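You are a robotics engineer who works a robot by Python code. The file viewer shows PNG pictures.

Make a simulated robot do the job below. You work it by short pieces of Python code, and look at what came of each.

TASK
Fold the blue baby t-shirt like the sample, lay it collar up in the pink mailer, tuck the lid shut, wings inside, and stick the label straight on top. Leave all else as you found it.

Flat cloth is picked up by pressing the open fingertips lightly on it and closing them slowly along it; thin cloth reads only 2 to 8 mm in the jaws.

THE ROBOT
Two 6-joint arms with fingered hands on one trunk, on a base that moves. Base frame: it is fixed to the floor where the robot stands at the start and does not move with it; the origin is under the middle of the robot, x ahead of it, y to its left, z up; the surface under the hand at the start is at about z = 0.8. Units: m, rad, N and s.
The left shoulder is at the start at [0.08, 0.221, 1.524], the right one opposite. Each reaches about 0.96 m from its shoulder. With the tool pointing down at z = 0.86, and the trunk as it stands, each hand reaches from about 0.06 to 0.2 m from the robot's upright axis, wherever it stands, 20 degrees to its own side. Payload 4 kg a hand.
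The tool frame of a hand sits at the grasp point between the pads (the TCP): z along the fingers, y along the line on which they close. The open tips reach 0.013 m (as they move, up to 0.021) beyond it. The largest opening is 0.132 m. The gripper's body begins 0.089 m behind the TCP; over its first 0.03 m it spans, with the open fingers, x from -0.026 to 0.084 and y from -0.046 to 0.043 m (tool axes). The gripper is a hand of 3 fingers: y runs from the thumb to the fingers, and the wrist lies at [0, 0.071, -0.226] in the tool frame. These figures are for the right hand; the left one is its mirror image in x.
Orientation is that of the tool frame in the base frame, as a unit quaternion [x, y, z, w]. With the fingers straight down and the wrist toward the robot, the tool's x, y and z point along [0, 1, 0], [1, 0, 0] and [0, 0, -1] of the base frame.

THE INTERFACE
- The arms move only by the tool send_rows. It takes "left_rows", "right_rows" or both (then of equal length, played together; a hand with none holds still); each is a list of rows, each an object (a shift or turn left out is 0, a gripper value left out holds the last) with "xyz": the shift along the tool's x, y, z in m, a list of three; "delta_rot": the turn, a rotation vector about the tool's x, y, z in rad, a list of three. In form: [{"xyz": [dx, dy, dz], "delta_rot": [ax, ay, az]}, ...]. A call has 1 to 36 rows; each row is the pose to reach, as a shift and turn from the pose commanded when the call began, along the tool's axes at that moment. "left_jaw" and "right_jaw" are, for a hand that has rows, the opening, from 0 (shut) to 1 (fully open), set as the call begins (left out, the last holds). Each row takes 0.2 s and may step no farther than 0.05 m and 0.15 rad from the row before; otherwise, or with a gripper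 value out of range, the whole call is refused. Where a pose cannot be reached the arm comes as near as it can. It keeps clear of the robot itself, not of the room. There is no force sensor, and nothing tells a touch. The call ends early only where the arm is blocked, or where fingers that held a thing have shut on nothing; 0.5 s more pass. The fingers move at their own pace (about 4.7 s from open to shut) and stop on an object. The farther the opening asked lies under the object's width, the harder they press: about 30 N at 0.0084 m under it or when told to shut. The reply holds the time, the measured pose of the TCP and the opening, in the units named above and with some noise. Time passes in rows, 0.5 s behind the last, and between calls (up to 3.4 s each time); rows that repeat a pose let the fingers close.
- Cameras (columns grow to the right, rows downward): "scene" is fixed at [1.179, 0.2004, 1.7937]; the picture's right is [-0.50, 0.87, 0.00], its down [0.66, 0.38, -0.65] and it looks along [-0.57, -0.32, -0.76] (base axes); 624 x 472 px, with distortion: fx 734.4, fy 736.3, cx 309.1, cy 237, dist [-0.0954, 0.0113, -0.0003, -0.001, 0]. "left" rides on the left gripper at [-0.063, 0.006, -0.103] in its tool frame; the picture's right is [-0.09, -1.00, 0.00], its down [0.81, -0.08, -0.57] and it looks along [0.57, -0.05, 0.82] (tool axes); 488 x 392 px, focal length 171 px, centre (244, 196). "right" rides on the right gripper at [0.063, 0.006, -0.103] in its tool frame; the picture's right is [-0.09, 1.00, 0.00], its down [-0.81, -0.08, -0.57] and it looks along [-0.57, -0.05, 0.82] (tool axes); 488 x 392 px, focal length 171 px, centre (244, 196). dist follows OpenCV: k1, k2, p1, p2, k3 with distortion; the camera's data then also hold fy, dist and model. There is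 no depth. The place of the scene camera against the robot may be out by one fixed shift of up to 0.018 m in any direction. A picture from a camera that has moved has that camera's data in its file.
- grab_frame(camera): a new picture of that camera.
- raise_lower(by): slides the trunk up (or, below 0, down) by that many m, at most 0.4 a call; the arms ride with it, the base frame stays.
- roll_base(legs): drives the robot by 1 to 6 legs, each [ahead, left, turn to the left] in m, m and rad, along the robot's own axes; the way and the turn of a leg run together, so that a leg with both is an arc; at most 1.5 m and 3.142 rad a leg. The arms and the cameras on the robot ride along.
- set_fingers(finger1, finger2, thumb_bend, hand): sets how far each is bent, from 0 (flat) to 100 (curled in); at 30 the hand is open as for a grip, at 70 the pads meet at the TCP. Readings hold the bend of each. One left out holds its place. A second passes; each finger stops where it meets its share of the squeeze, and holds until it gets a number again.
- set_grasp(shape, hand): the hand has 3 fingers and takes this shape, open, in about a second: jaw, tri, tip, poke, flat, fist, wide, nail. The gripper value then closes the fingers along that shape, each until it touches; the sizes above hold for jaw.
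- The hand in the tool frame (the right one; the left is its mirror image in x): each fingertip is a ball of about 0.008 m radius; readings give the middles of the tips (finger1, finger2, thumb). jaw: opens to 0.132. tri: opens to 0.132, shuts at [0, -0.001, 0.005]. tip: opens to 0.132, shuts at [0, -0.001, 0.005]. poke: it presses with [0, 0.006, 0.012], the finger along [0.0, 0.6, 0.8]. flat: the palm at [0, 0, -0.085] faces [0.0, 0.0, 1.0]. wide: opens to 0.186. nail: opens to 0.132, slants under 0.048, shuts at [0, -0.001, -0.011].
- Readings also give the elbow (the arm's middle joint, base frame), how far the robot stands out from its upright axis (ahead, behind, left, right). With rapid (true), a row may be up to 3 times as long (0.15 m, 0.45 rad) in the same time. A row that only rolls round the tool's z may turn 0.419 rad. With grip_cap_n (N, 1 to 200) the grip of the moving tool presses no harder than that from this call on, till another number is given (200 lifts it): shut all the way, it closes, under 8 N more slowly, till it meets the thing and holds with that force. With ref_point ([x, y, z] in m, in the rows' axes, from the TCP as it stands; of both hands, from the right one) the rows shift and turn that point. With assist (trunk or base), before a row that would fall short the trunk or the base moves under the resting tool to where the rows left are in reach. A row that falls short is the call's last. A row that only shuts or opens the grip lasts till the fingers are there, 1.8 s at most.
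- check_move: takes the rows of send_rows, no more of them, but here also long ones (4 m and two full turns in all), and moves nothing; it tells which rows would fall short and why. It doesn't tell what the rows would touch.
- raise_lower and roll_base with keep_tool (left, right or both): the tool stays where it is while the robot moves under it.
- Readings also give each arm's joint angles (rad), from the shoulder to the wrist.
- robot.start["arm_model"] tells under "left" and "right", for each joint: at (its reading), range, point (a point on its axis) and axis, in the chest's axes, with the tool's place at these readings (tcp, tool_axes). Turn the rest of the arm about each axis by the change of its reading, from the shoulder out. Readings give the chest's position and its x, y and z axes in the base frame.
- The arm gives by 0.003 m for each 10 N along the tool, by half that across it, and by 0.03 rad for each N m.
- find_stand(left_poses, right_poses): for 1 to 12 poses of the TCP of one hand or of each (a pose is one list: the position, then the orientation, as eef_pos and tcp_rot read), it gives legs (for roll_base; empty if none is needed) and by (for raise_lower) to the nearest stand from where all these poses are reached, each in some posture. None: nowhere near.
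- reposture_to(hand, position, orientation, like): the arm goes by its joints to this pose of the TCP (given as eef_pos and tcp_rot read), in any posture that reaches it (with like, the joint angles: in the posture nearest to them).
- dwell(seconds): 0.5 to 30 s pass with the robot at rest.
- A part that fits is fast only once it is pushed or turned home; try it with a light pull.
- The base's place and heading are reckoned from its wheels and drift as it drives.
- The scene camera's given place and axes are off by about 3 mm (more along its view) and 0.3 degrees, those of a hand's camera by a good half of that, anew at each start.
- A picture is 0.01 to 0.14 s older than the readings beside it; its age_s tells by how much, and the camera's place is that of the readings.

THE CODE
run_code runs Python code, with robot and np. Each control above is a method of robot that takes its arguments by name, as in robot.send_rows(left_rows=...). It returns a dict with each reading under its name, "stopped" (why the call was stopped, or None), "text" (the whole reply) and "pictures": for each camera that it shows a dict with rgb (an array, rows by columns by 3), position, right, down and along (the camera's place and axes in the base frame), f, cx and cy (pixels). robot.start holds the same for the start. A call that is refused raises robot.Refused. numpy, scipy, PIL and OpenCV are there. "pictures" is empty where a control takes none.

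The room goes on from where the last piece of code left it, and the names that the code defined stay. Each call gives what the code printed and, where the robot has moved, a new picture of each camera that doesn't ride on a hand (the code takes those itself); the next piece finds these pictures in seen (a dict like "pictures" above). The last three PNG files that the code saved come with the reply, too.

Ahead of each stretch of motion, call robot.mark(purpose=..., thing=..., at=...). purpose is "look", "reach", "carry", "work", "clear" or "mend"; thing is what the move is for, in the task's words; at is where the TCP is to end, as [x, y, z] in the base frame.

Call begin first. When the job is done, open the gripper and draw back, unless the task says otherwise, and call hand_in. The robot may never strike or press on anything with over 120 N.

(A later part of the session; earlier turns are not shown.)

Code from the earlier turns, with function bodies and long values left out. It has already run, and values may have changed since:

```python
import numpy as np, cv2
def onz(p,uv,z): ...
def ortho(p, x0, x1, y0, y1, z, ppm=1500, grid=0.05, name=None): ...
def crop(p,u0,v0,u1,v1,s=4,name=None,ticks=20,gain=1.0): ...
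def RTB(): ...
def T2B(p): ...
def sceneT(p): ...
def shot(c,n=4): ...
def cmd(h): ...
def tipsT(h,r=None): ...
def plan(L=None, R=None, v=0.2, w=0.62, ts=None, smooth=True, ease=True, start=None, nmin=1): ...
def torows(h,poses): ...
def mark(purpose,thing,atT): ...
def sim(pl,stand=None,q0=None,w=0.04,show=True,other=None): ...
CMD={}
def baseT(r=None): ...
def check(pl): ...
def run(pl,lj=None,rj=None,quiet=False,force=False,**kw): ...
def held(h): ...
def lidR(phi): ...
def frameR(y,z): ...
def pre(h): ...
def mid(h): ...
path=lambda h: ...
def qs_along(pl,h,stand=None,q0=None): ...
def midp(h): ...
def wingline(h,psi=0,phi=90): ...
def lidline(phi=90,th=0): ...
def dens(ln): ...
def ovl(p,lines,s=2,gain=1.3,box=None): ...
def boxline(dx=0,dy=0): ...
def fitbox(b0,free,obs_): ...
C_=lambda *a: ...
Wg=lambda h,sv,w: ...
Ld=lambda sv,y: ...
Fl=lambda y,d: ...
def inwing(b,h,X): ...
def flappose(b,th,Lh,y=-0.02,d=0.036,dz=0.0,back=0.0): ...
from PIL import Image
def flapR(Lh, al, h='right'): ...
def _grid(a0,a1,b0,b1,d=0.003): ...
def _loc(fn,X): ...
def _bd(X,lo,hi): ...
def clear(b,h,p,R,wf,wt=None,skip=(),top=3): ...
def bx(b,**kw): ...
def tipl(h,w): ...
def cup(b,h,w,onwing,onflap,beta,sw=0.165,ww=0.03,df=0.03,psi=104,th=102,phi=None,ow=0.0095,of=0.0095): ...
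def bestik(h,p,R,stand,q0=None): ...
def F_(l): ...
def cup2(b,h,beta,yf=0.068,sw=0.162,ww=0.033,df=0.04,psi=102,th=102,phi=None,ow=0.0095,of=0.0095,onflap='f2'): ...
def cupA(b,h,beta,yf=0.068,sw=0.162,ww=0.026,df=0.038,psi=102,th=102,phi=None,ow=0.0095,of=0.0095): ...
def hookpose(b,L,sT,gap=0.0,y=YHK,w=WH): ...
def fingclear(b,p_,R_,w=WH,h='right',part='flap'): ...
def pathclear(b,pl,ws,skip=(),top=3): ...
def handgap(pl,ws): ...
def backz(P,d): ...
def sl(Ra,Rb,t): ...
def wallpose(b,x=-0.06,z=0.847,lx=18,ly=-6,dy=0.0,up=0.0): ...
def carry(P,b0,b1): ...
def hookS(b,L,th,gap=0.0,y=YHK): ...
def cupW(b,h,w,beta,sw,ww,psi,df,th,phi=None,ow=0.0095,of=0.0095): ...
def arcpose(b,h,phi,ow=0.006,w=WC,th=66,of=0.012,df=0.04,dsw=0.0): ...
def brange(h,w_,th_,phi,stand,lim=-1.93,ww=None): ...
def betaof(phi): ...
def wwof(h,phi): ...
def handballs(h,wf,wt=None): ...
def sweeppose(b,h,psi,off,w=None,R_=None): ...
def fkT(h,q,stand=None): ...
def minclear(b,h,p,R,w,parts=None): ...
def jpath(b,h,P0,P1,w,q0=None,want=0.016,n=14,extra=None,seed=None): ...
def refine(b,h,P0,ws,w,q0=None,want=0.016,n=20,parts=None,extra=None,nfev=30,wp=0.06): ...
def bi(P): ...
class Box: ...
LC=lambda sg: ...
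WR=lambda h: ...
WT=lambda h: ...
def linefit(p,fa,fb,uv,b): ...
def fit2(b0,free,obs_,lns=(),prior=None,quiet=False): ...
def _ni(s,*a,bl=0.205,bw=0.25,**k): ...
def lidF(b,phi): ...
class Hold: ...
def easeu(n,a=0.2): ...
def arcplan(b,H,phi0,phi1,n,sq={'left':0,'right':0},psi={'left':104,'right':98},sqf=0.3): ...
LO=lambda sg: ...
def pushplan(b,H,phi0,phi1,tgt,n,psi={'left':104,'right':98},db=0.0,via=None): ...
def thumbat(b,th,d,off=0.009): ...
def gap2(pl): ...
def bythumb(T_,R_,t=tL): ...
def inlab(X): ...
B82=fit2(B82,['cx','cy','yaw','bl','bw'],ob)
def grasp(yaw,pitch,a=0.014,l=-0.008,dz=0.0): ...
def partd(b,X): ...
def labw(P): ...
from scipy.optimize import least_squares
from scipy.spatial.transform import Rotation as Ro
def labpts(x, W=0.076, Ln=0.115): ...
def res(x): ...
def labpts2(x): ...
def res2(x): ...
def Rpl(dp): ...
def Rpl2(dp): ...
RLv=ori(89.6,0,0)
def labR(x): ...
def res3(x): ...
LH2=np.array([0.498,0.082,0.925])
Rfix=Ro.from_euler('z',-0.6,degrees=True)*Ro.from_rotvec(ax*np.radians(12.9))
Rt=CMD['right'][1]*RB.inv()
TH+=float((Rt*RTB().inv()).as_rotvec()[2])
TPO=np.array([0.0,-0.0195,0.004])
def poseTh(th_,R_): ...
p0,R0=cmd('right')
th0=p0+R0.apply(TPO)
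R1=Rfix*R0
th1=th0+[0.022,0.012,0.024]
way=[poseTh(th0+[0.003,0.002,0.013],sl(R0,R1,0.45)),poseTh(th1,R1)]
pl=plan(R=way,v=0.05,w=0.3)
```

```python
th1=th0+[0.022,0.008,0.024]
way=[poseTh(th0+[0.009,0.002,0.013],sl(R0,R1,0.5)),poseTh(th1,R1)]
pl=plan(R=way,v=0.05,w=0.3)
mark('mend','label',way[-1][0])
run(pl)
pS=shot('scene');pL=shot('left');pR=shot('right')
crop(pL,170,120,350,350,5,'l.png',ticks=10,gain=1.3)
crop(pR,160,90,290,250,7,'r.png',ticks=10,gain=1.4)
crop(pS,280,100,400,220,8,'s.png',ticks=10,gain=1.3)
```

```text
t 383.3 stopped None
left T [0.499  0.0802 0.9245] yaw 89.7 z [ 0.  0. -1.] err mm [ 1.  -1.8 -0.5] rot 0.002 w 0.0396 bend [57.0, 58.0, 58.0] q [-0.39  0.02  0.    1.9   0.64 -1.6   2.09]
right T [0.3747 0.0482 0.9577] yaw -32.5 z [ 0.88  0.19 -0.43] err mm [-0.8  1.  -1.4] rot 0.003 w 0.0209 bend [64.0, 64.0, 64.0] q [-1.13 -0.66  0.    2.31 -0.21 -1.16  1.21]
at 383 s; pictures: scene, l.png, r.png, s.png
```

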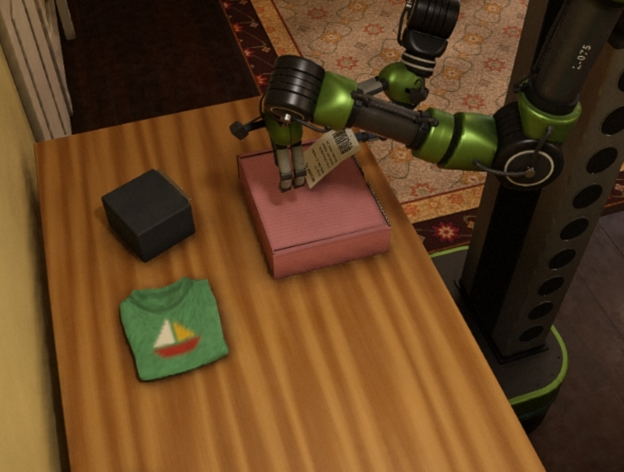

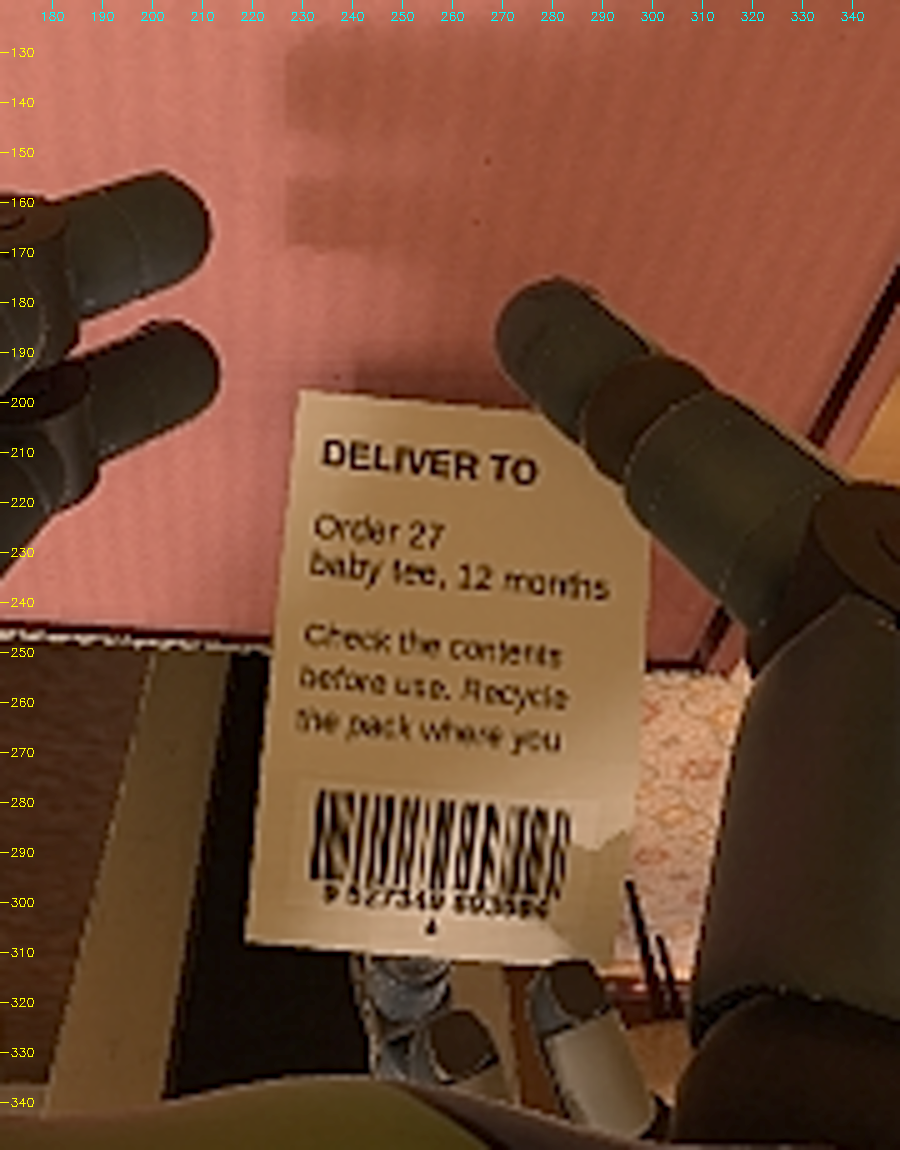

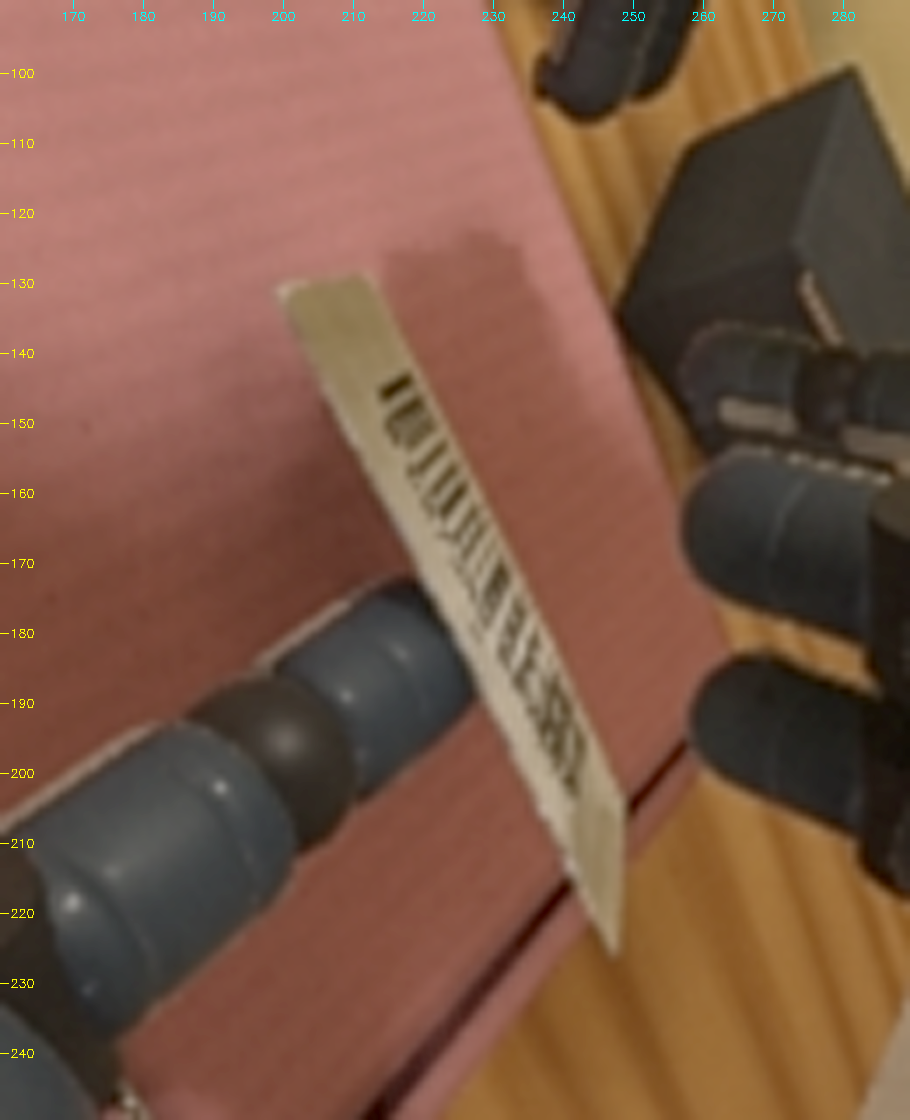

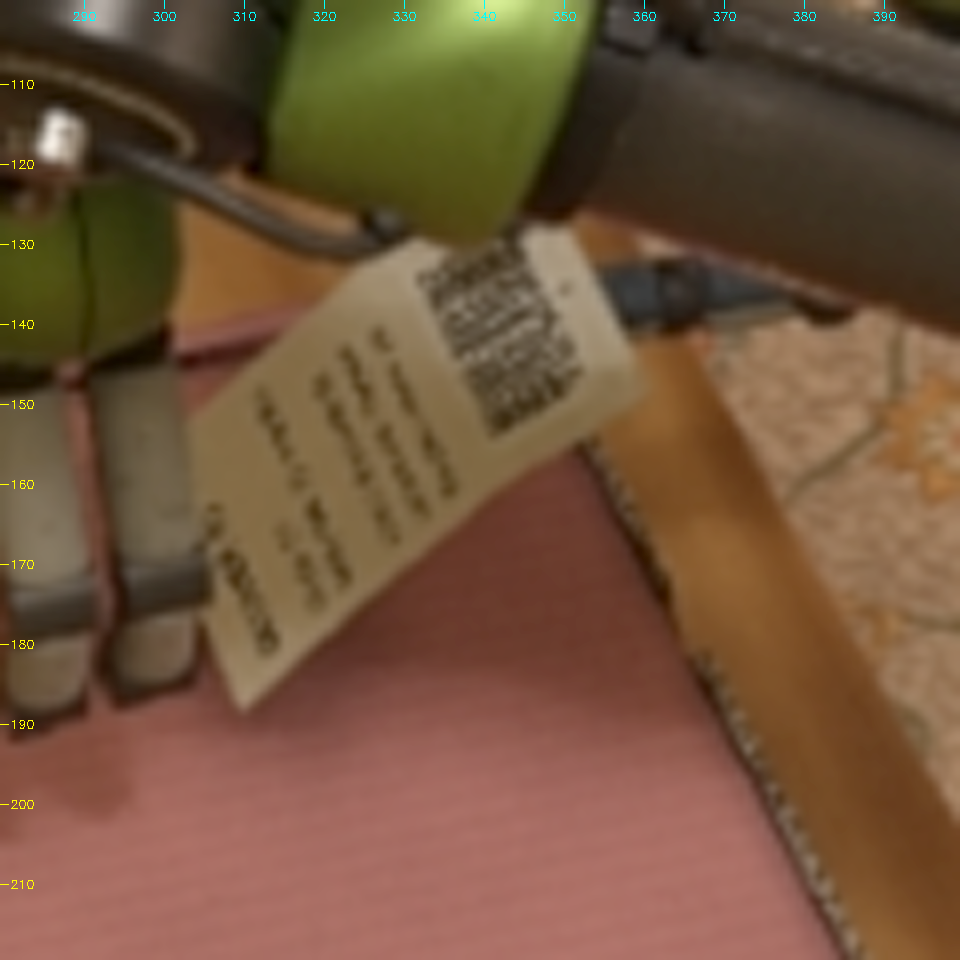

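```python
obs=[(pL,'FL',(229.3,197.6)),(pL,'NL',(218.5,308)),(pL,'NR',(293,313.5)),
     (pS,'FL',(310,188.8)),(pS,'NL',(361,148.3)),(pS,'KR',(324,134.5)),
     (pR,'NL',(198.6,130.2)),(pR,'NR',(247.2,226.8)),(pR,'KL',(212.5,128.8)),(pR,'KR',(249.3,203.5))]
x0=np.array([0.367,0.055,0.946,0,0,28,41,0.077,0.111,0.037,0,0,0])
s=least_squares(res2,x0,x_scale=[.001]*3+[1]*4+[.001]*6)
print(np.round(s.x,4));print(np.round(res2(s.x),1))
D=labpts2(s.x)
for k in D: print(k,np.round(D[k],4))
print('thumb',tipsT('right')[2])
for z in (0.872,0.877,0.882):
    P=onz(pL,[(229.3,197.6),(276,201.8)],z);dd=P[0]-P[1];print(z,np.round(P,4).tolist(),round(np.degrees(np.arctan2(-dd[0],dd[1])),2))
a=ortho(pL,0.32,0.58,-0.07,0.23,0.865,ppm=3000,grid=0.02);b=ortho(pS,0.32,0.58,-0.07,0.23,0.865,ppm=3000,grid=0.02)
Image.fromarray(np.hstack([a,b])).save('o.png')
```

```text
[ 3.66400e-01  5.49000e-02  9.50000e-01 -5.23000e-02 -1.47090e+00  2.96166e+01  4.40323e+01  7.56000e-02  1.14400e-01  4.45000e-02 -1.00000e-04 -1.40000e-03  1.50000e-03]
[ 0.7  0.1  1.4  0.1 -0.1 -0.4 -0.1  0.  -0.2  0.2  0.2 -1.2 -0.3 -0.4  0.8  0.7 -0.  -1.  -1.2 -1.  -0.1 -0.7  0.8 -0.2 -0.2]
NL [0.3665 0.0927 0.9491]
NR [0.3664 0.0172 0.951 ]
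N [0.3664 0.0549 0.95  ]
KL [0.4052 0.0921 0.9271]
KR [0.4051 0.0166 0.929 ]
K [0.4051 0.0543 0.9281]
FL [0.4554 0.0908 0.8785]
FR [0.4553 0.0153 0.8805]
F [0.4554 0.0531 0.8795]
a [ 9.000e-04  9.997e-01 -2.570e-02]
thumb [0.36886715 0.05555053 0.93969314]
0.872 [[0.4507, 0.0919, 0.872], [0.4495, 0.0392, 0.872]] -1.26
0.877 [[0.4543, 0.0917, 0.877], [0.4532, 0.0407, 0.877]] -1.26
0.882 [[0.4579, 0.0915, 0.882], [0.4568, 0.0422, 0.882]] -1.26
at 383 s; pictures: o.png
```

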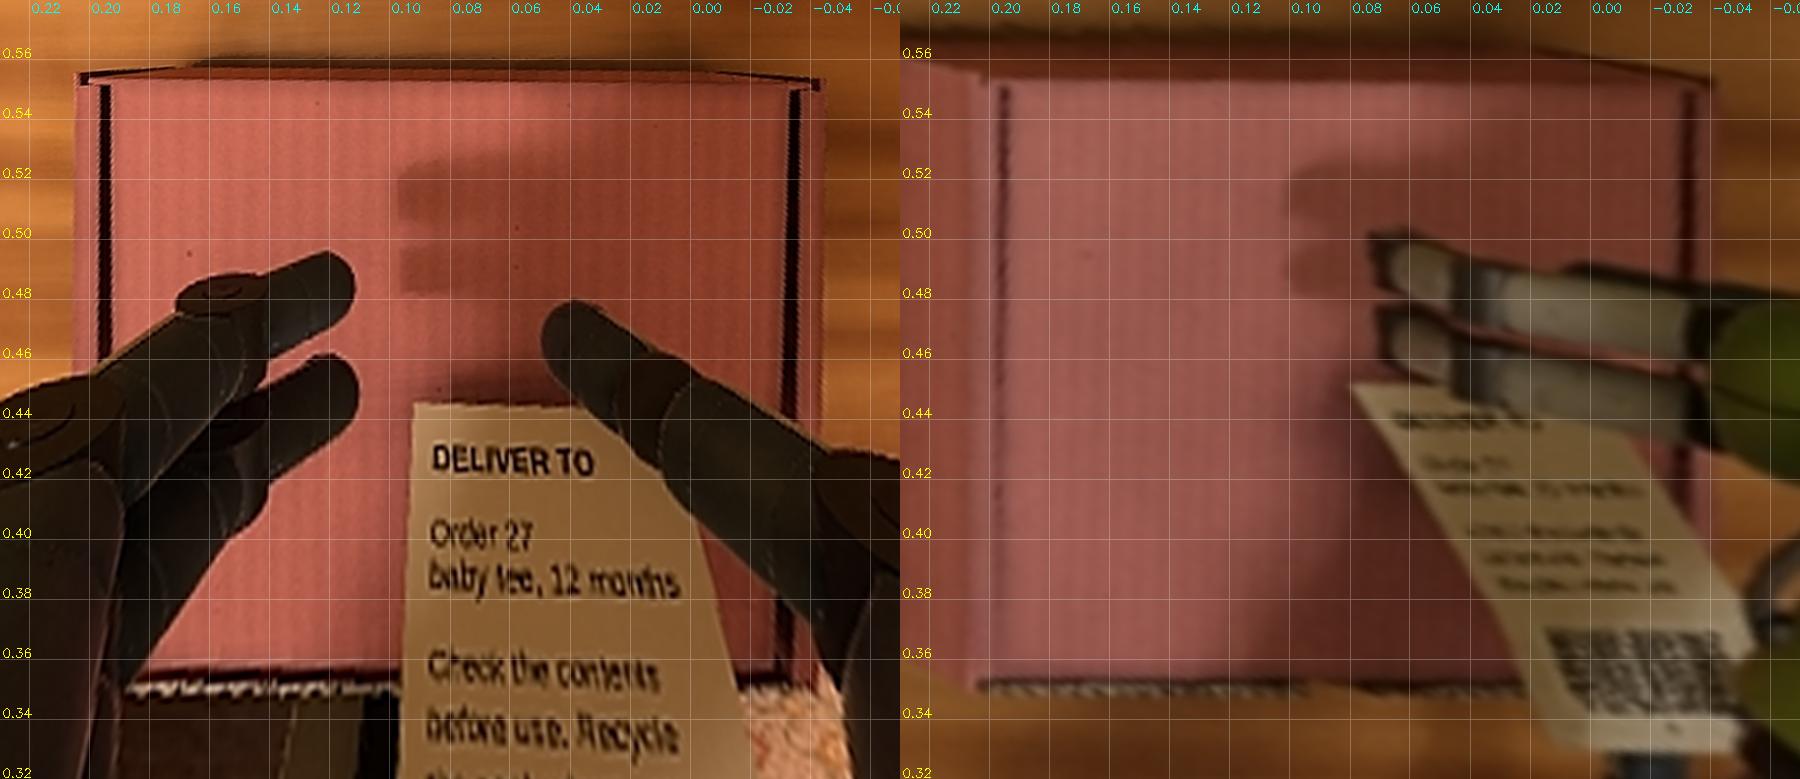

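```python
p0,R0=cmd('right')
K0=D['N']+0.042*np.array([np.cos(np.radians(29.6)),-0.014,-np.sin(np.radians(29.6))])
Kt=R0.inv().apply(K0-p0);print('K',K0,np.linalg.norm(D['F']-K0))
Rc=Ro.from_euler('z',-0.2,degrees=True)*Ro.from_euler('x',1.2,degrees=True)*R0
FT=np.array([0.5075,0.080,0.8660]);LF=0.0720
def Rth(t): return Ro.from_euler('y',t-29.6,degrees=True)*Rc
def poseK(K_,t): return (np.array(K_)-Rth(t).apply(Kt),Rth(t))
def poseF(F_0,t,ph): return poseK(np.array(F_0)-LF*np.array([np.cos(np.radians(ph)),0,-np.sin(np.radians(ph))]),t)
w1=plan(R=[poseF(FT+[-0.02,-0.006,0.011],29.6,43.3),poseF(FT+[-0.002,0,0.004],29.6,43.3),poseF(FT,29.6,43.3)],v=0.07,w=0.3)['right']
arc=[poseF(FT,t,ph) for t,ph in ((31,39),(34,33),(38,26),(42.5,19),(47,13),(51,8),(54,4.5),(55,3.5))]
rr=w1+arc
LH3=np.array([0.4865,0.082,0.888])
ll=[(LH2,RLv)]*(len(w1)+1)
for t in (0.06,0.2,0.42,0.64,0.83,0.95,1.0): ll.append((LH2+(LH3-LH2)*t,RLv))
pl={'left':ll,'right':rr}
for a_,b_ in zip(ll,rr): print(np.round(a_[0],3),np.round(b_[0],3),np.round(b_[0]+b_[1].apply(TPO),4))
sim(pl,w=0.02);print(check(pl));handgap(pl,{'left':0.04,'right':0.02});pathclear(B82,pl,{'left':0.04,'right':0.02})
for t in (55,65,75):
    p_,R_=poseTh([0.399,0.081,0.879],Rth(t))
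    q_={'left':[(np.array([0.4865,0.082,0.879]),RLv)],'right':[(p_,R_)]}
    print(t,check(q_));handgap(q_,{'left':0.04,'right':0.02});pathclear(B82,{'right':q_['right']},{'right':0.02})
```

```text
K [0.40295382 0.0543589  0.92929245] 0.0723040494527511
[0.498 0.082 0.925] [0.38  0.051 0.959] [0.3749 0.0576 0.9411]
[0.498 0.082 0.925] [0.391 0.058 0.958] [0.3853 0.0646 0.9404]
[0.498 0.082 0.925] [0.402 0.064 0.957] [0.3963 0.0706 0.9391]
[0.498 0.082 0.925] [0.413 0.069 0.955] [0.4077 0.0756 0.9371]
[0.498 0.082 0.925] [0.424 0.072 0.95 ] [0.4187 0.0791 0.9324]
[0.498 0.082 0.925] [0.428 0.072 0.945] [0.422  0.0793 0.9273]
[0.498 0.082 0.925] [0.425 0.072 0.942] [0.4188 0.0793 0.924 ]
[0.497 0.082 0.923] [0.422 0.072 0.937] [0.415  0.0793 0.9196]
[0.496 0.082 0.918] [0.42  0.072 0.931] [0.4118 0.0793 0.9142]
[0.493 0.082 0.909] [0.419 0.072 0.925] [0.4098 0.0793 0.9084]
[0.491 0.082 0.901] [0.42  0.072 0.919] [0.4093 0.0793 0.9034]
[0.488 0.082 0.894] [0.421 0.072 0.914] [0.4097 0.0793 0.8992]
[0.487 0.082 0.89 ] [0.423 0.072 0.91 ] [0.4105 0.0793 0.8961]
[0.486 0.082 0.888] [0.424 0.072 0.909] [0.4108 0.0793 0.8953]
rows 14 {'left-box': (0.009, (13, 'f1d')), 'right-box': (0.021, (13, 'thd')), 'arms': (0.021, (13, 'neck', 'f1p'))}
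  left ikerr 0.0000 min [-0.4  -0.02  1.83  0.64 -1.6   2.03] max [-0.39  0.03  1.88  0.64 -1.51  2.08] end [-0.4  -0.02  1.83  0.64 -1.51  2.03] maxstep 0.02
  right ikerr 0.0000 min [-1.07 -0.65  2.15 -0.18 -1.59  0.82] max [-0.65 -0.36  2.3   0.3  -1.14  1.14] end [-0.65 -0.36  2.15  0.3  -1.59  0.82] maxstep 0.09
True
hand gap 0.02 at 13
left [('thtip-lid', (8.8, 13)), ('f2tip-lid', (8.8, 13)), ('f1tip-lid', (8.8, 13))]
right [('thtip-lid', (21.2, 13)), ('thd-lid', (22.4, 13)), ('thm-lid', (28.9, 13))]
55 True
hand gap 0.034 at 0
right [('thtip-lid', (4.9, 0)), ('thd-lid', (6.2, 0)), ('thm-lid', (12.6, 0))]
65 True
hand gap 0.026 at 0
right [('thtip-lid', (4.6, 0)), ('thd-lid', (7.3, 0)), ('f2tip-lid', (15.2, 0))]
75 True
hand gap 0.018 at 0
right [('thtip-lid', (4.3, 0)), ('thd-lid', (8.3, 0)), ('f2tip-lid', (9.8, 0))]
at 383 s; pictures: scene
```

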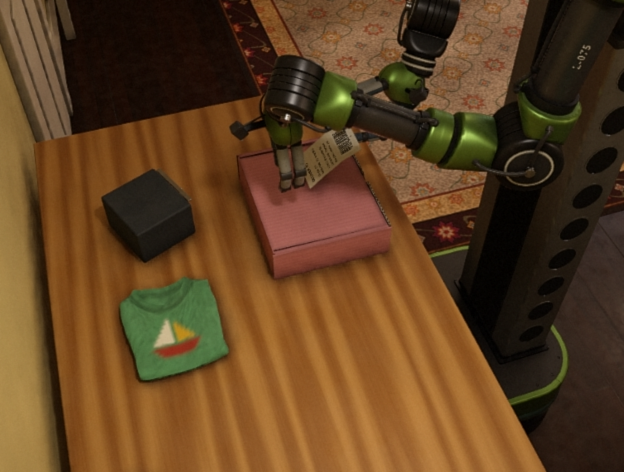

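```python
mark('mend','label',rr[-1][0])
run(pl)
def look3():
    global pS,pL,pR
    pS=shot('scene');pL=shot('left');pR=shot('right')
    crop(pL,130,110,370,340,5,'l.png',ticks=10,gain=1.3)
    crop(pR,160,80,340,260,6,'r.png',ticks=10,gain=1.4)
    a_=ortho(pL,0.32,0.58,-0.07,0.23,0.865,ppm=3000,grid=0.02);b_=ortho(pS,0.32,0.58,-0.07,0.23,0.865,ppm=3000,grid=0.02)
    Image.fromarray(np.hstack([a_,b_])).save('o.png')
look3()
```

```text
t 387.3 stopped None
left T [0.488  0.0801 0.8874] yaw 89.7 z [ 0.  0. -1.] err mm [ 1.5 -1.9 -0.6] rot 0.002 w 0.0396 bend [57.0, 58.0, 58.0] q [-0.4  -0.03  0.    1.84  0.63 -1.51  2.03]
right T [0.423  0.0734 0.9075] yaw -22.4 z [ 0.62  0.19 -0.76] err mm [-0.6  1.1 -1.5] rot 0.005 w 0.0207 bend [64.0, 64.0, 64.0] q [-0.67 -0.37  0.    2.16  0.3  -1.58  0.84]
at 387 s; pictures: scene, l.png, r.png, o.png
```

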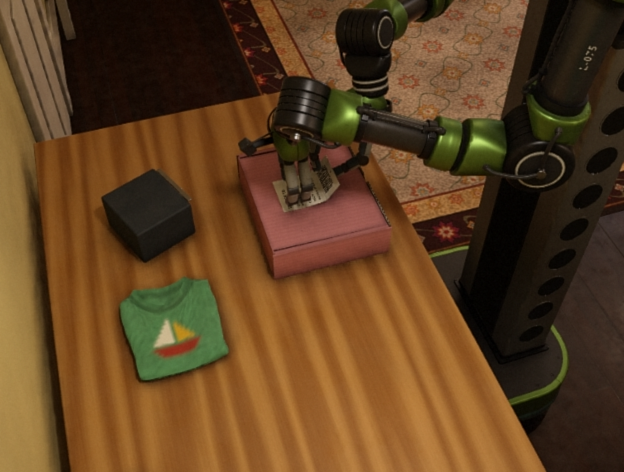

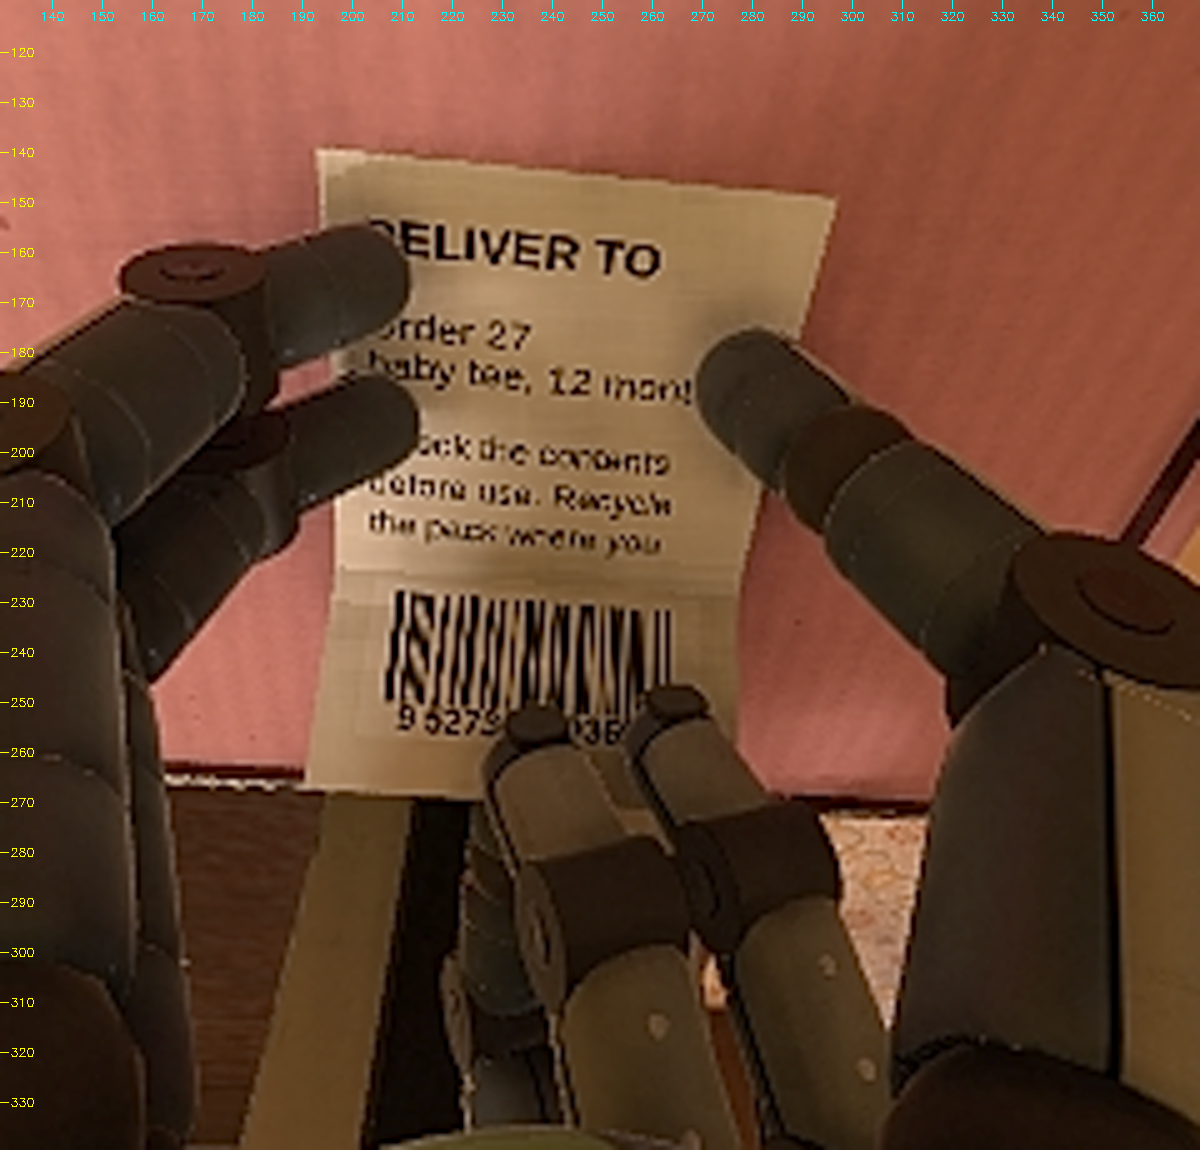

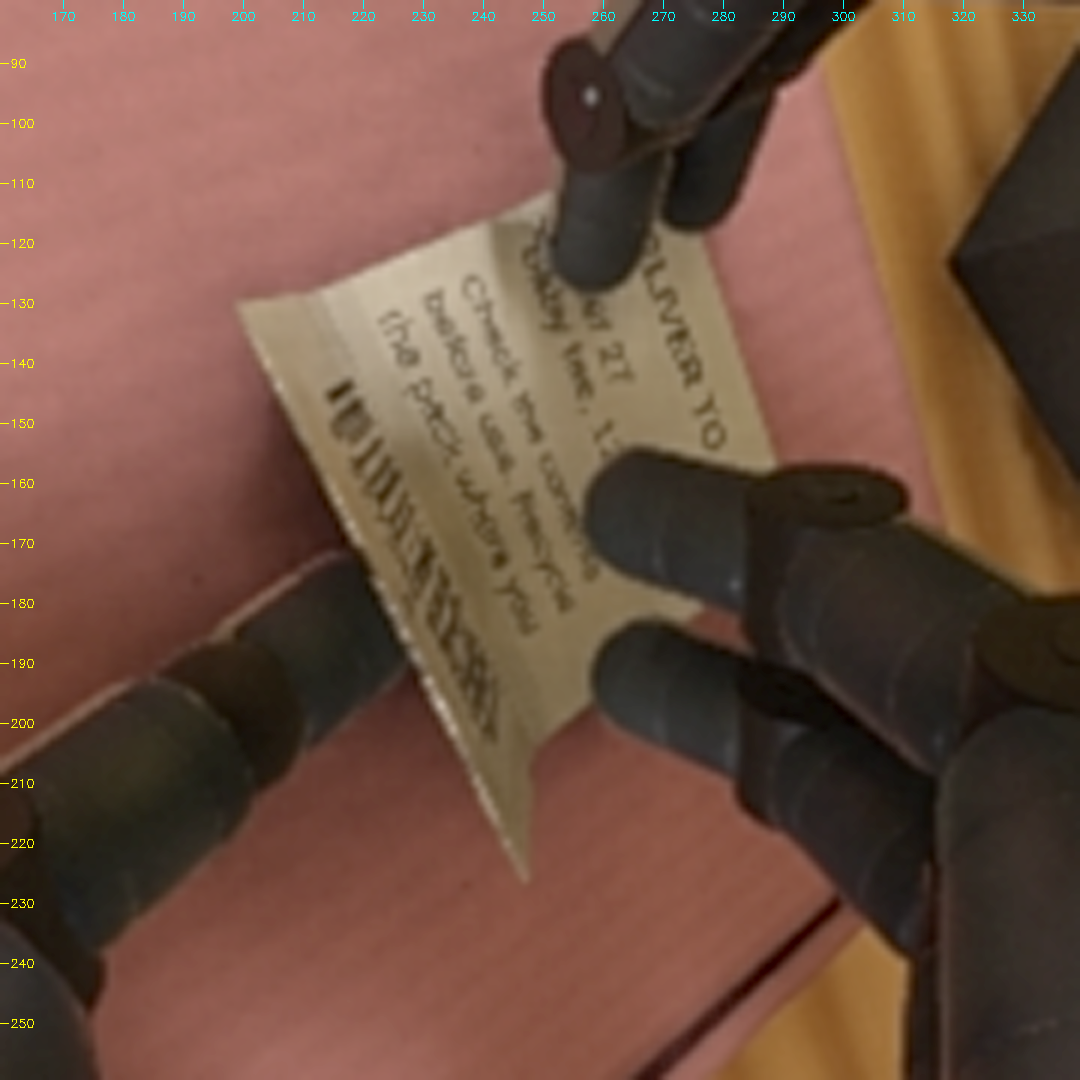

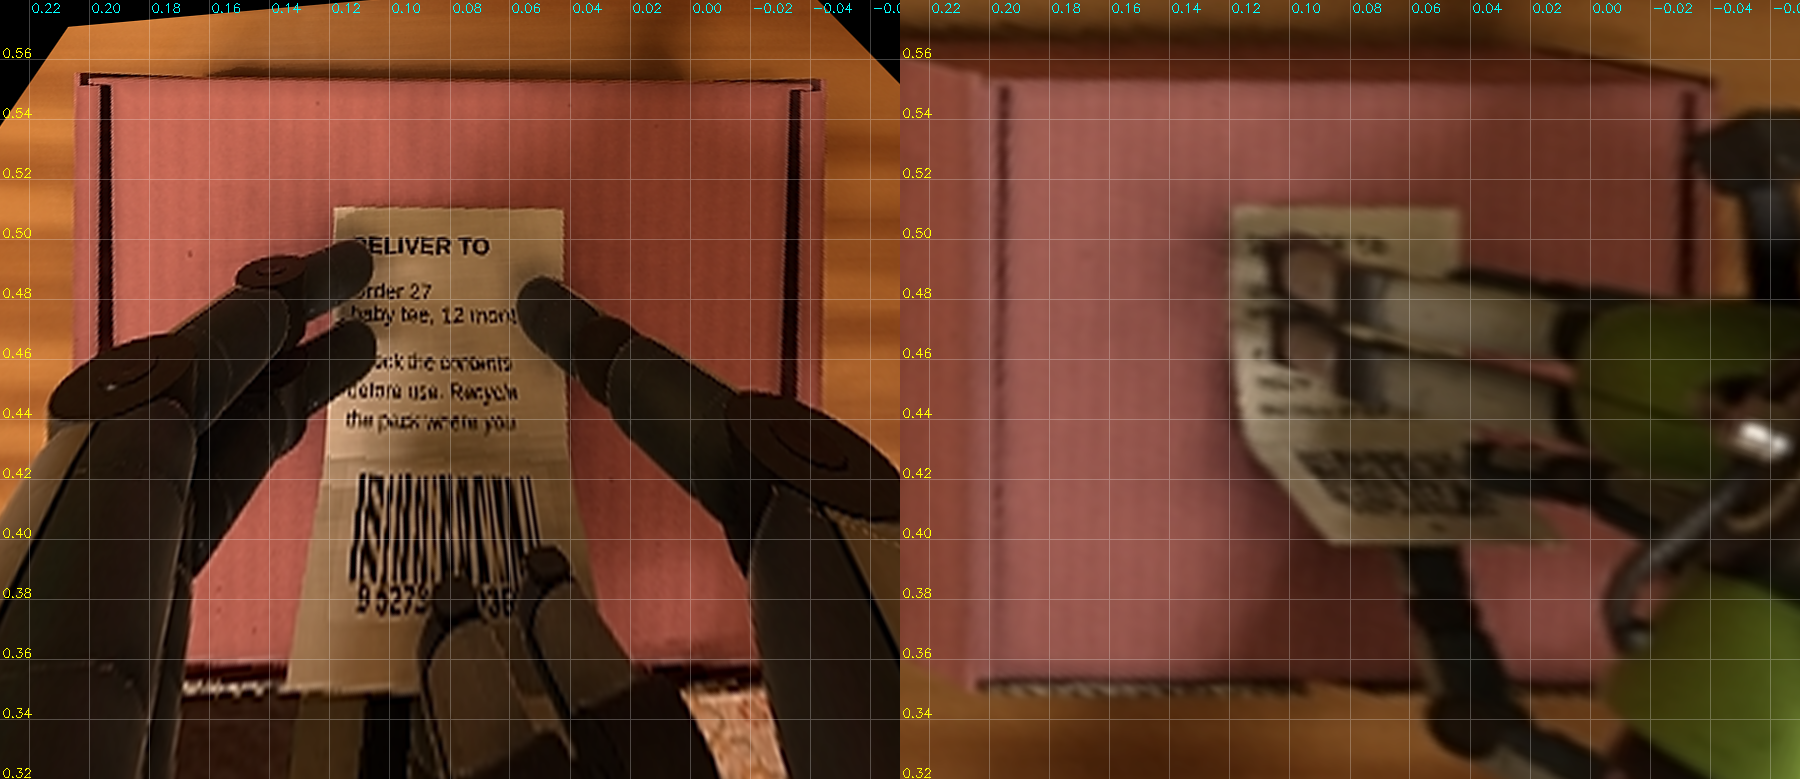

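```python
pr,Rr=cmd('right')
LP2=np.array([0.4785,0.0825,0.8730])
ll=[(np.array([0.4815,0.082,0.8855]),RLv),(np.array([0.4785,0.0825,0.8815]),RLv),(np.array([0.4785,0.0825,0.877]),RLv),(LP2,RLv)]
rr=[(pr+[-0.0002,0,-0.002],Rr),(pr+[-0.0003,0,-0.0035],Rr),(pr+[-0.0003,0,-0.0035],Rr),(pr+[-0.0003,0,-0.0035],Rr)]
pl={'left':ll,'right':rr}
handgap(pl,{'left':0.04,'right':0.02});sim(pl,w=0.03)
mark('work','label',LP2)
run(pl)
look3()
```

```text
hand gap 0.009 at 3
rows 4 {'left-box': (-0.006, (3, 'f1d')), 'right-box': (0.015, (1, 'thd')), 'arms': (0.007, (3, 'neck', 'f1p'))}
  left ikerr 0.0000 min [-0.41 -0.04  1.81  0.64 -1.5   2.01] max [-0.4  -0.03  1.83  0.64 -1.47  2.03] end [-0.41 -0.04  1.81  0.64 -1.47  2.01] maxstep 0.01
  right ikerr 0.0000 min [-0.65 -0.36  2.14  0.3  -1.59  0.82] max [-0.65 -0.36  2.15  0.3  -1.58  0.82] end [-0.65 -0.36  2.14  0.3  -1.58  0.82] maxstep 0.00
t 388.5 stopped None
left T [0.4798 0.0804 0.8798] yaw 89.7 z [ 0.01  0.   -1.  ] err mm [ 1.3 -2.1  6.8] rot 0.006 w 0.0409 bend [57.0, 58.0, 58.0] q [-0.42 -0.05  0.    1.84  0.63 -1.48  2.02]
right T [0.4218 0.0735 0.9038] yaw -22.4 z [ 0.62  0.19 -0.76] err mm [-1.4  1.2 -1.7] rot 0.007 w 0.0206 bend [64.0, 64.0, 64.0] q [-0.68 -0.37  0.    2.14  0.29 -1.56  0.84]
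at 389 s; pictures: scene, l.png, r.png, o.png
```

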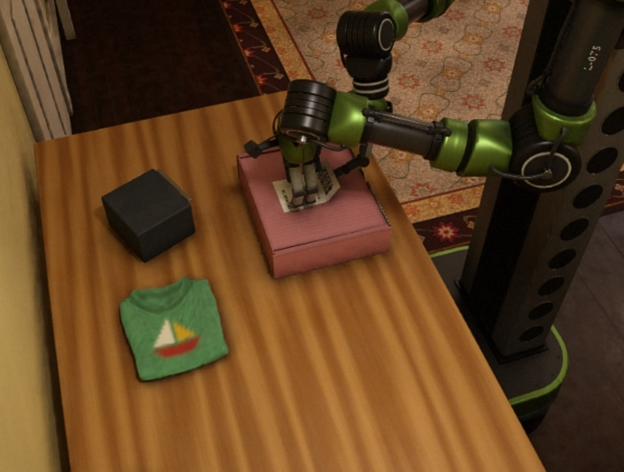

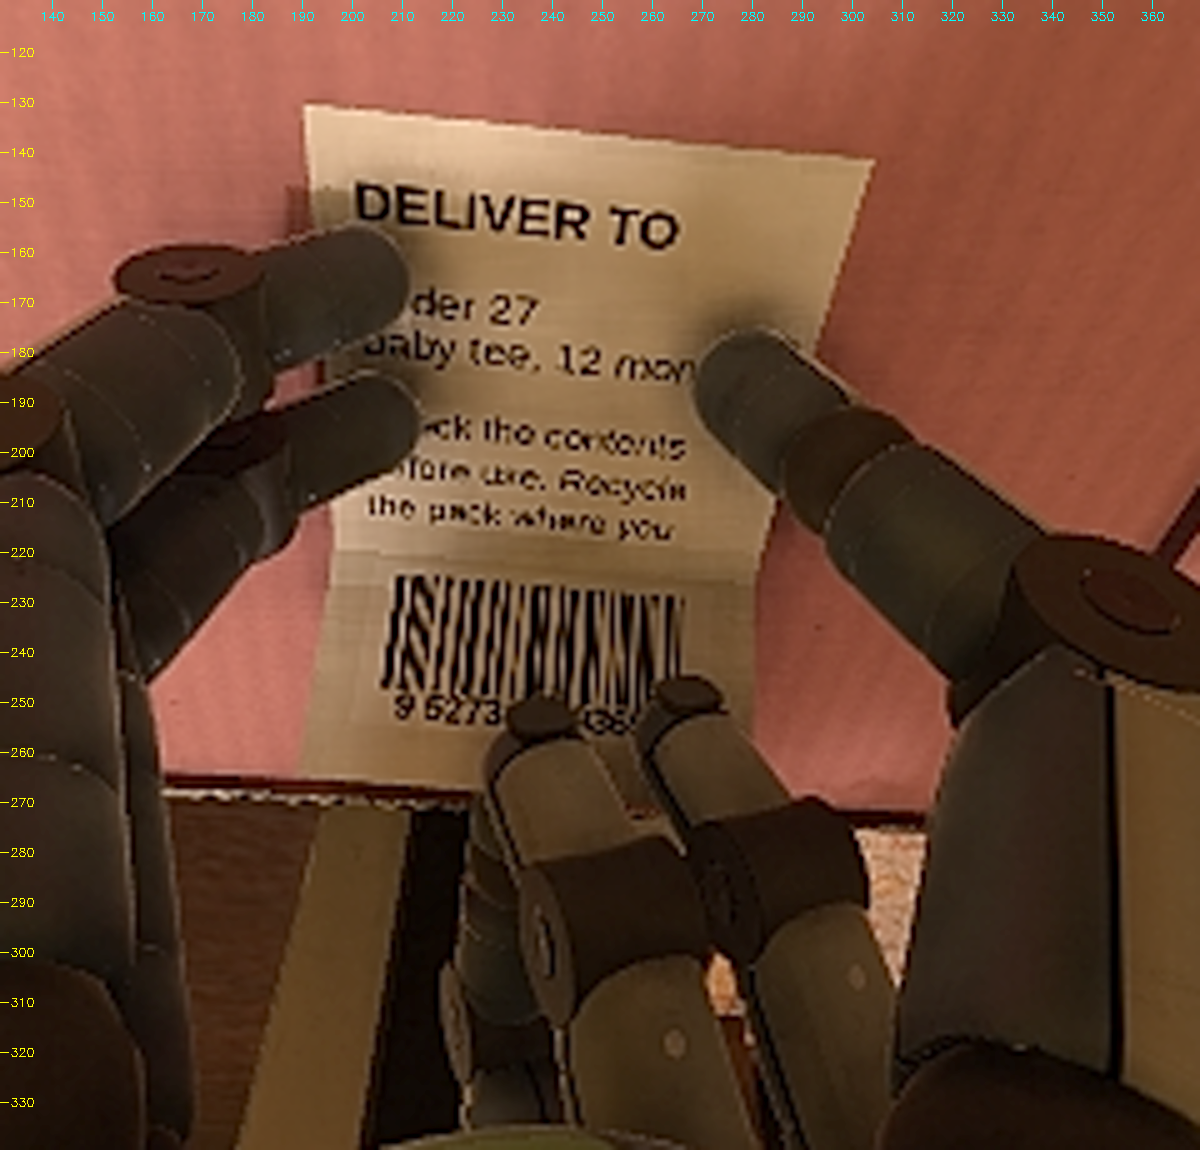

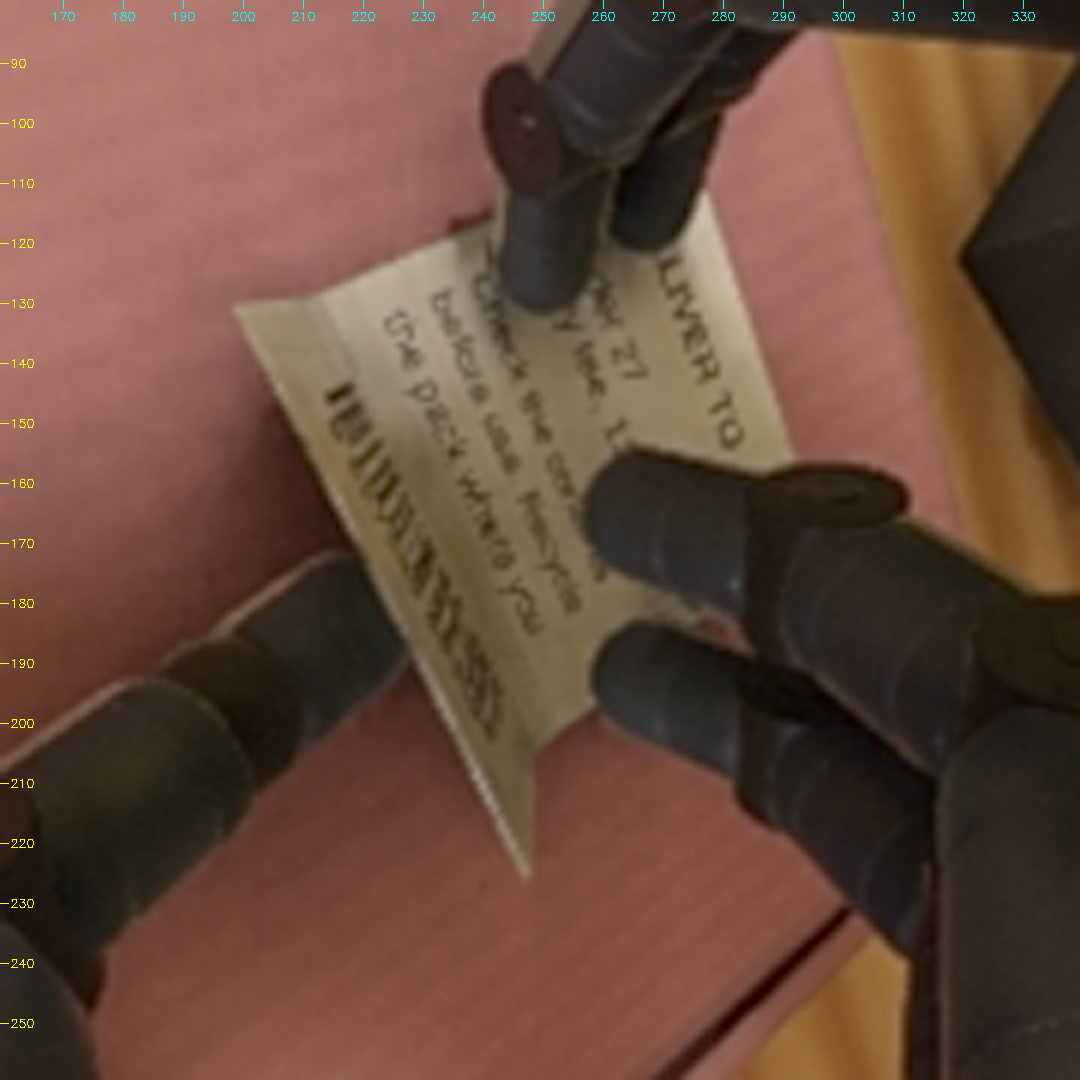

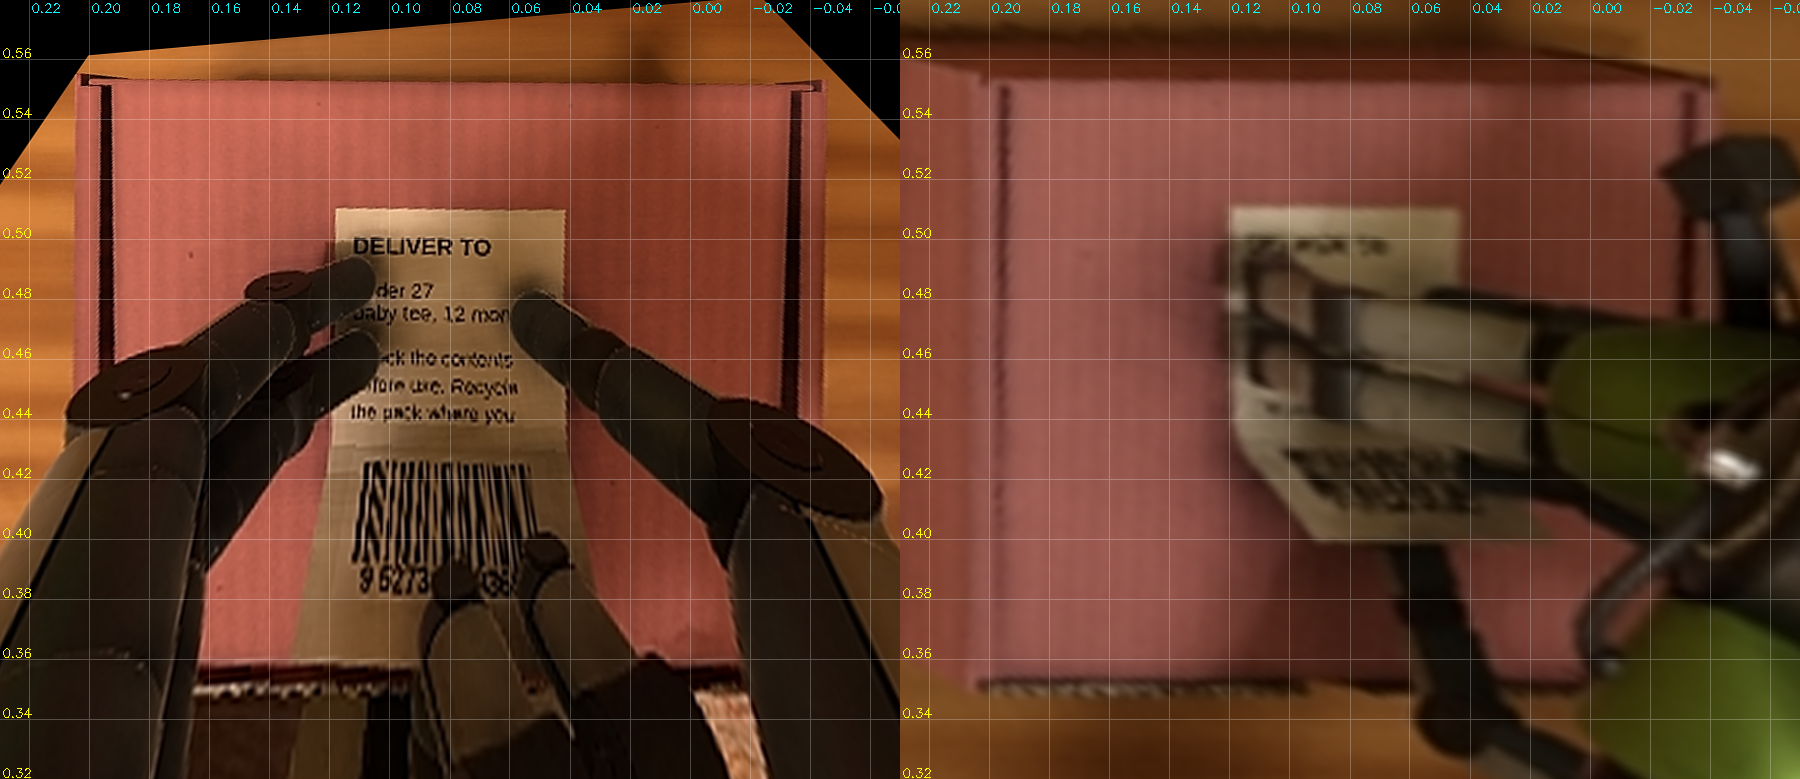

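```python
pr,Rr=cmd('right')
rr=[(pr+[-0.0028,0,-0.0028],Rr),(pr+[-0.0055,0,-0.006],Rr),(pr+[-0.0078,0,-0.0092],Rr)]
pl={'right':rr}
pathclear(B82,pl,{'right':0.02})
mark('clear','label',rr[-1][0])
run(pl)
look3();print(tipsT('right'))
```

```text
right [('thtip-lid', (8.5, 2)), ('thd-lid', (9.7, 2)), ('thm-lid', (16.2, 2))]
t 390.6 stopped None
left T [0.4797 0.0805 0.8795] yaw 89.7 z [ 0.  0. -1.] err mm [ 1.2 -2.   6.5] rot 0.005 w 0.0397 bend [58.0, 58.0, 58.0] q [-0.42 -0.05  0.    1.84  0.63 -1.48  2.03]
right T [0.4142 0.0734 0.895 ] yaw -22.4 z [ 0.62  0.19 -0.76] err mm [-1.2  1.2 -1.3] rot 0.005 w 0.0221 bend [64.0, 64.0, 63.0] q [-0.7  -0.39  0.    2.13  0.29 -1.53  0.84]
[[0.43242344 0.07969848 0.90448133]
 [0.42928714 0.05727158 0.89767196]
 [0.40176311 0.07996357 0.88129051]]
at 391 s; pictures: scene, l.png, r.png, o.png
```

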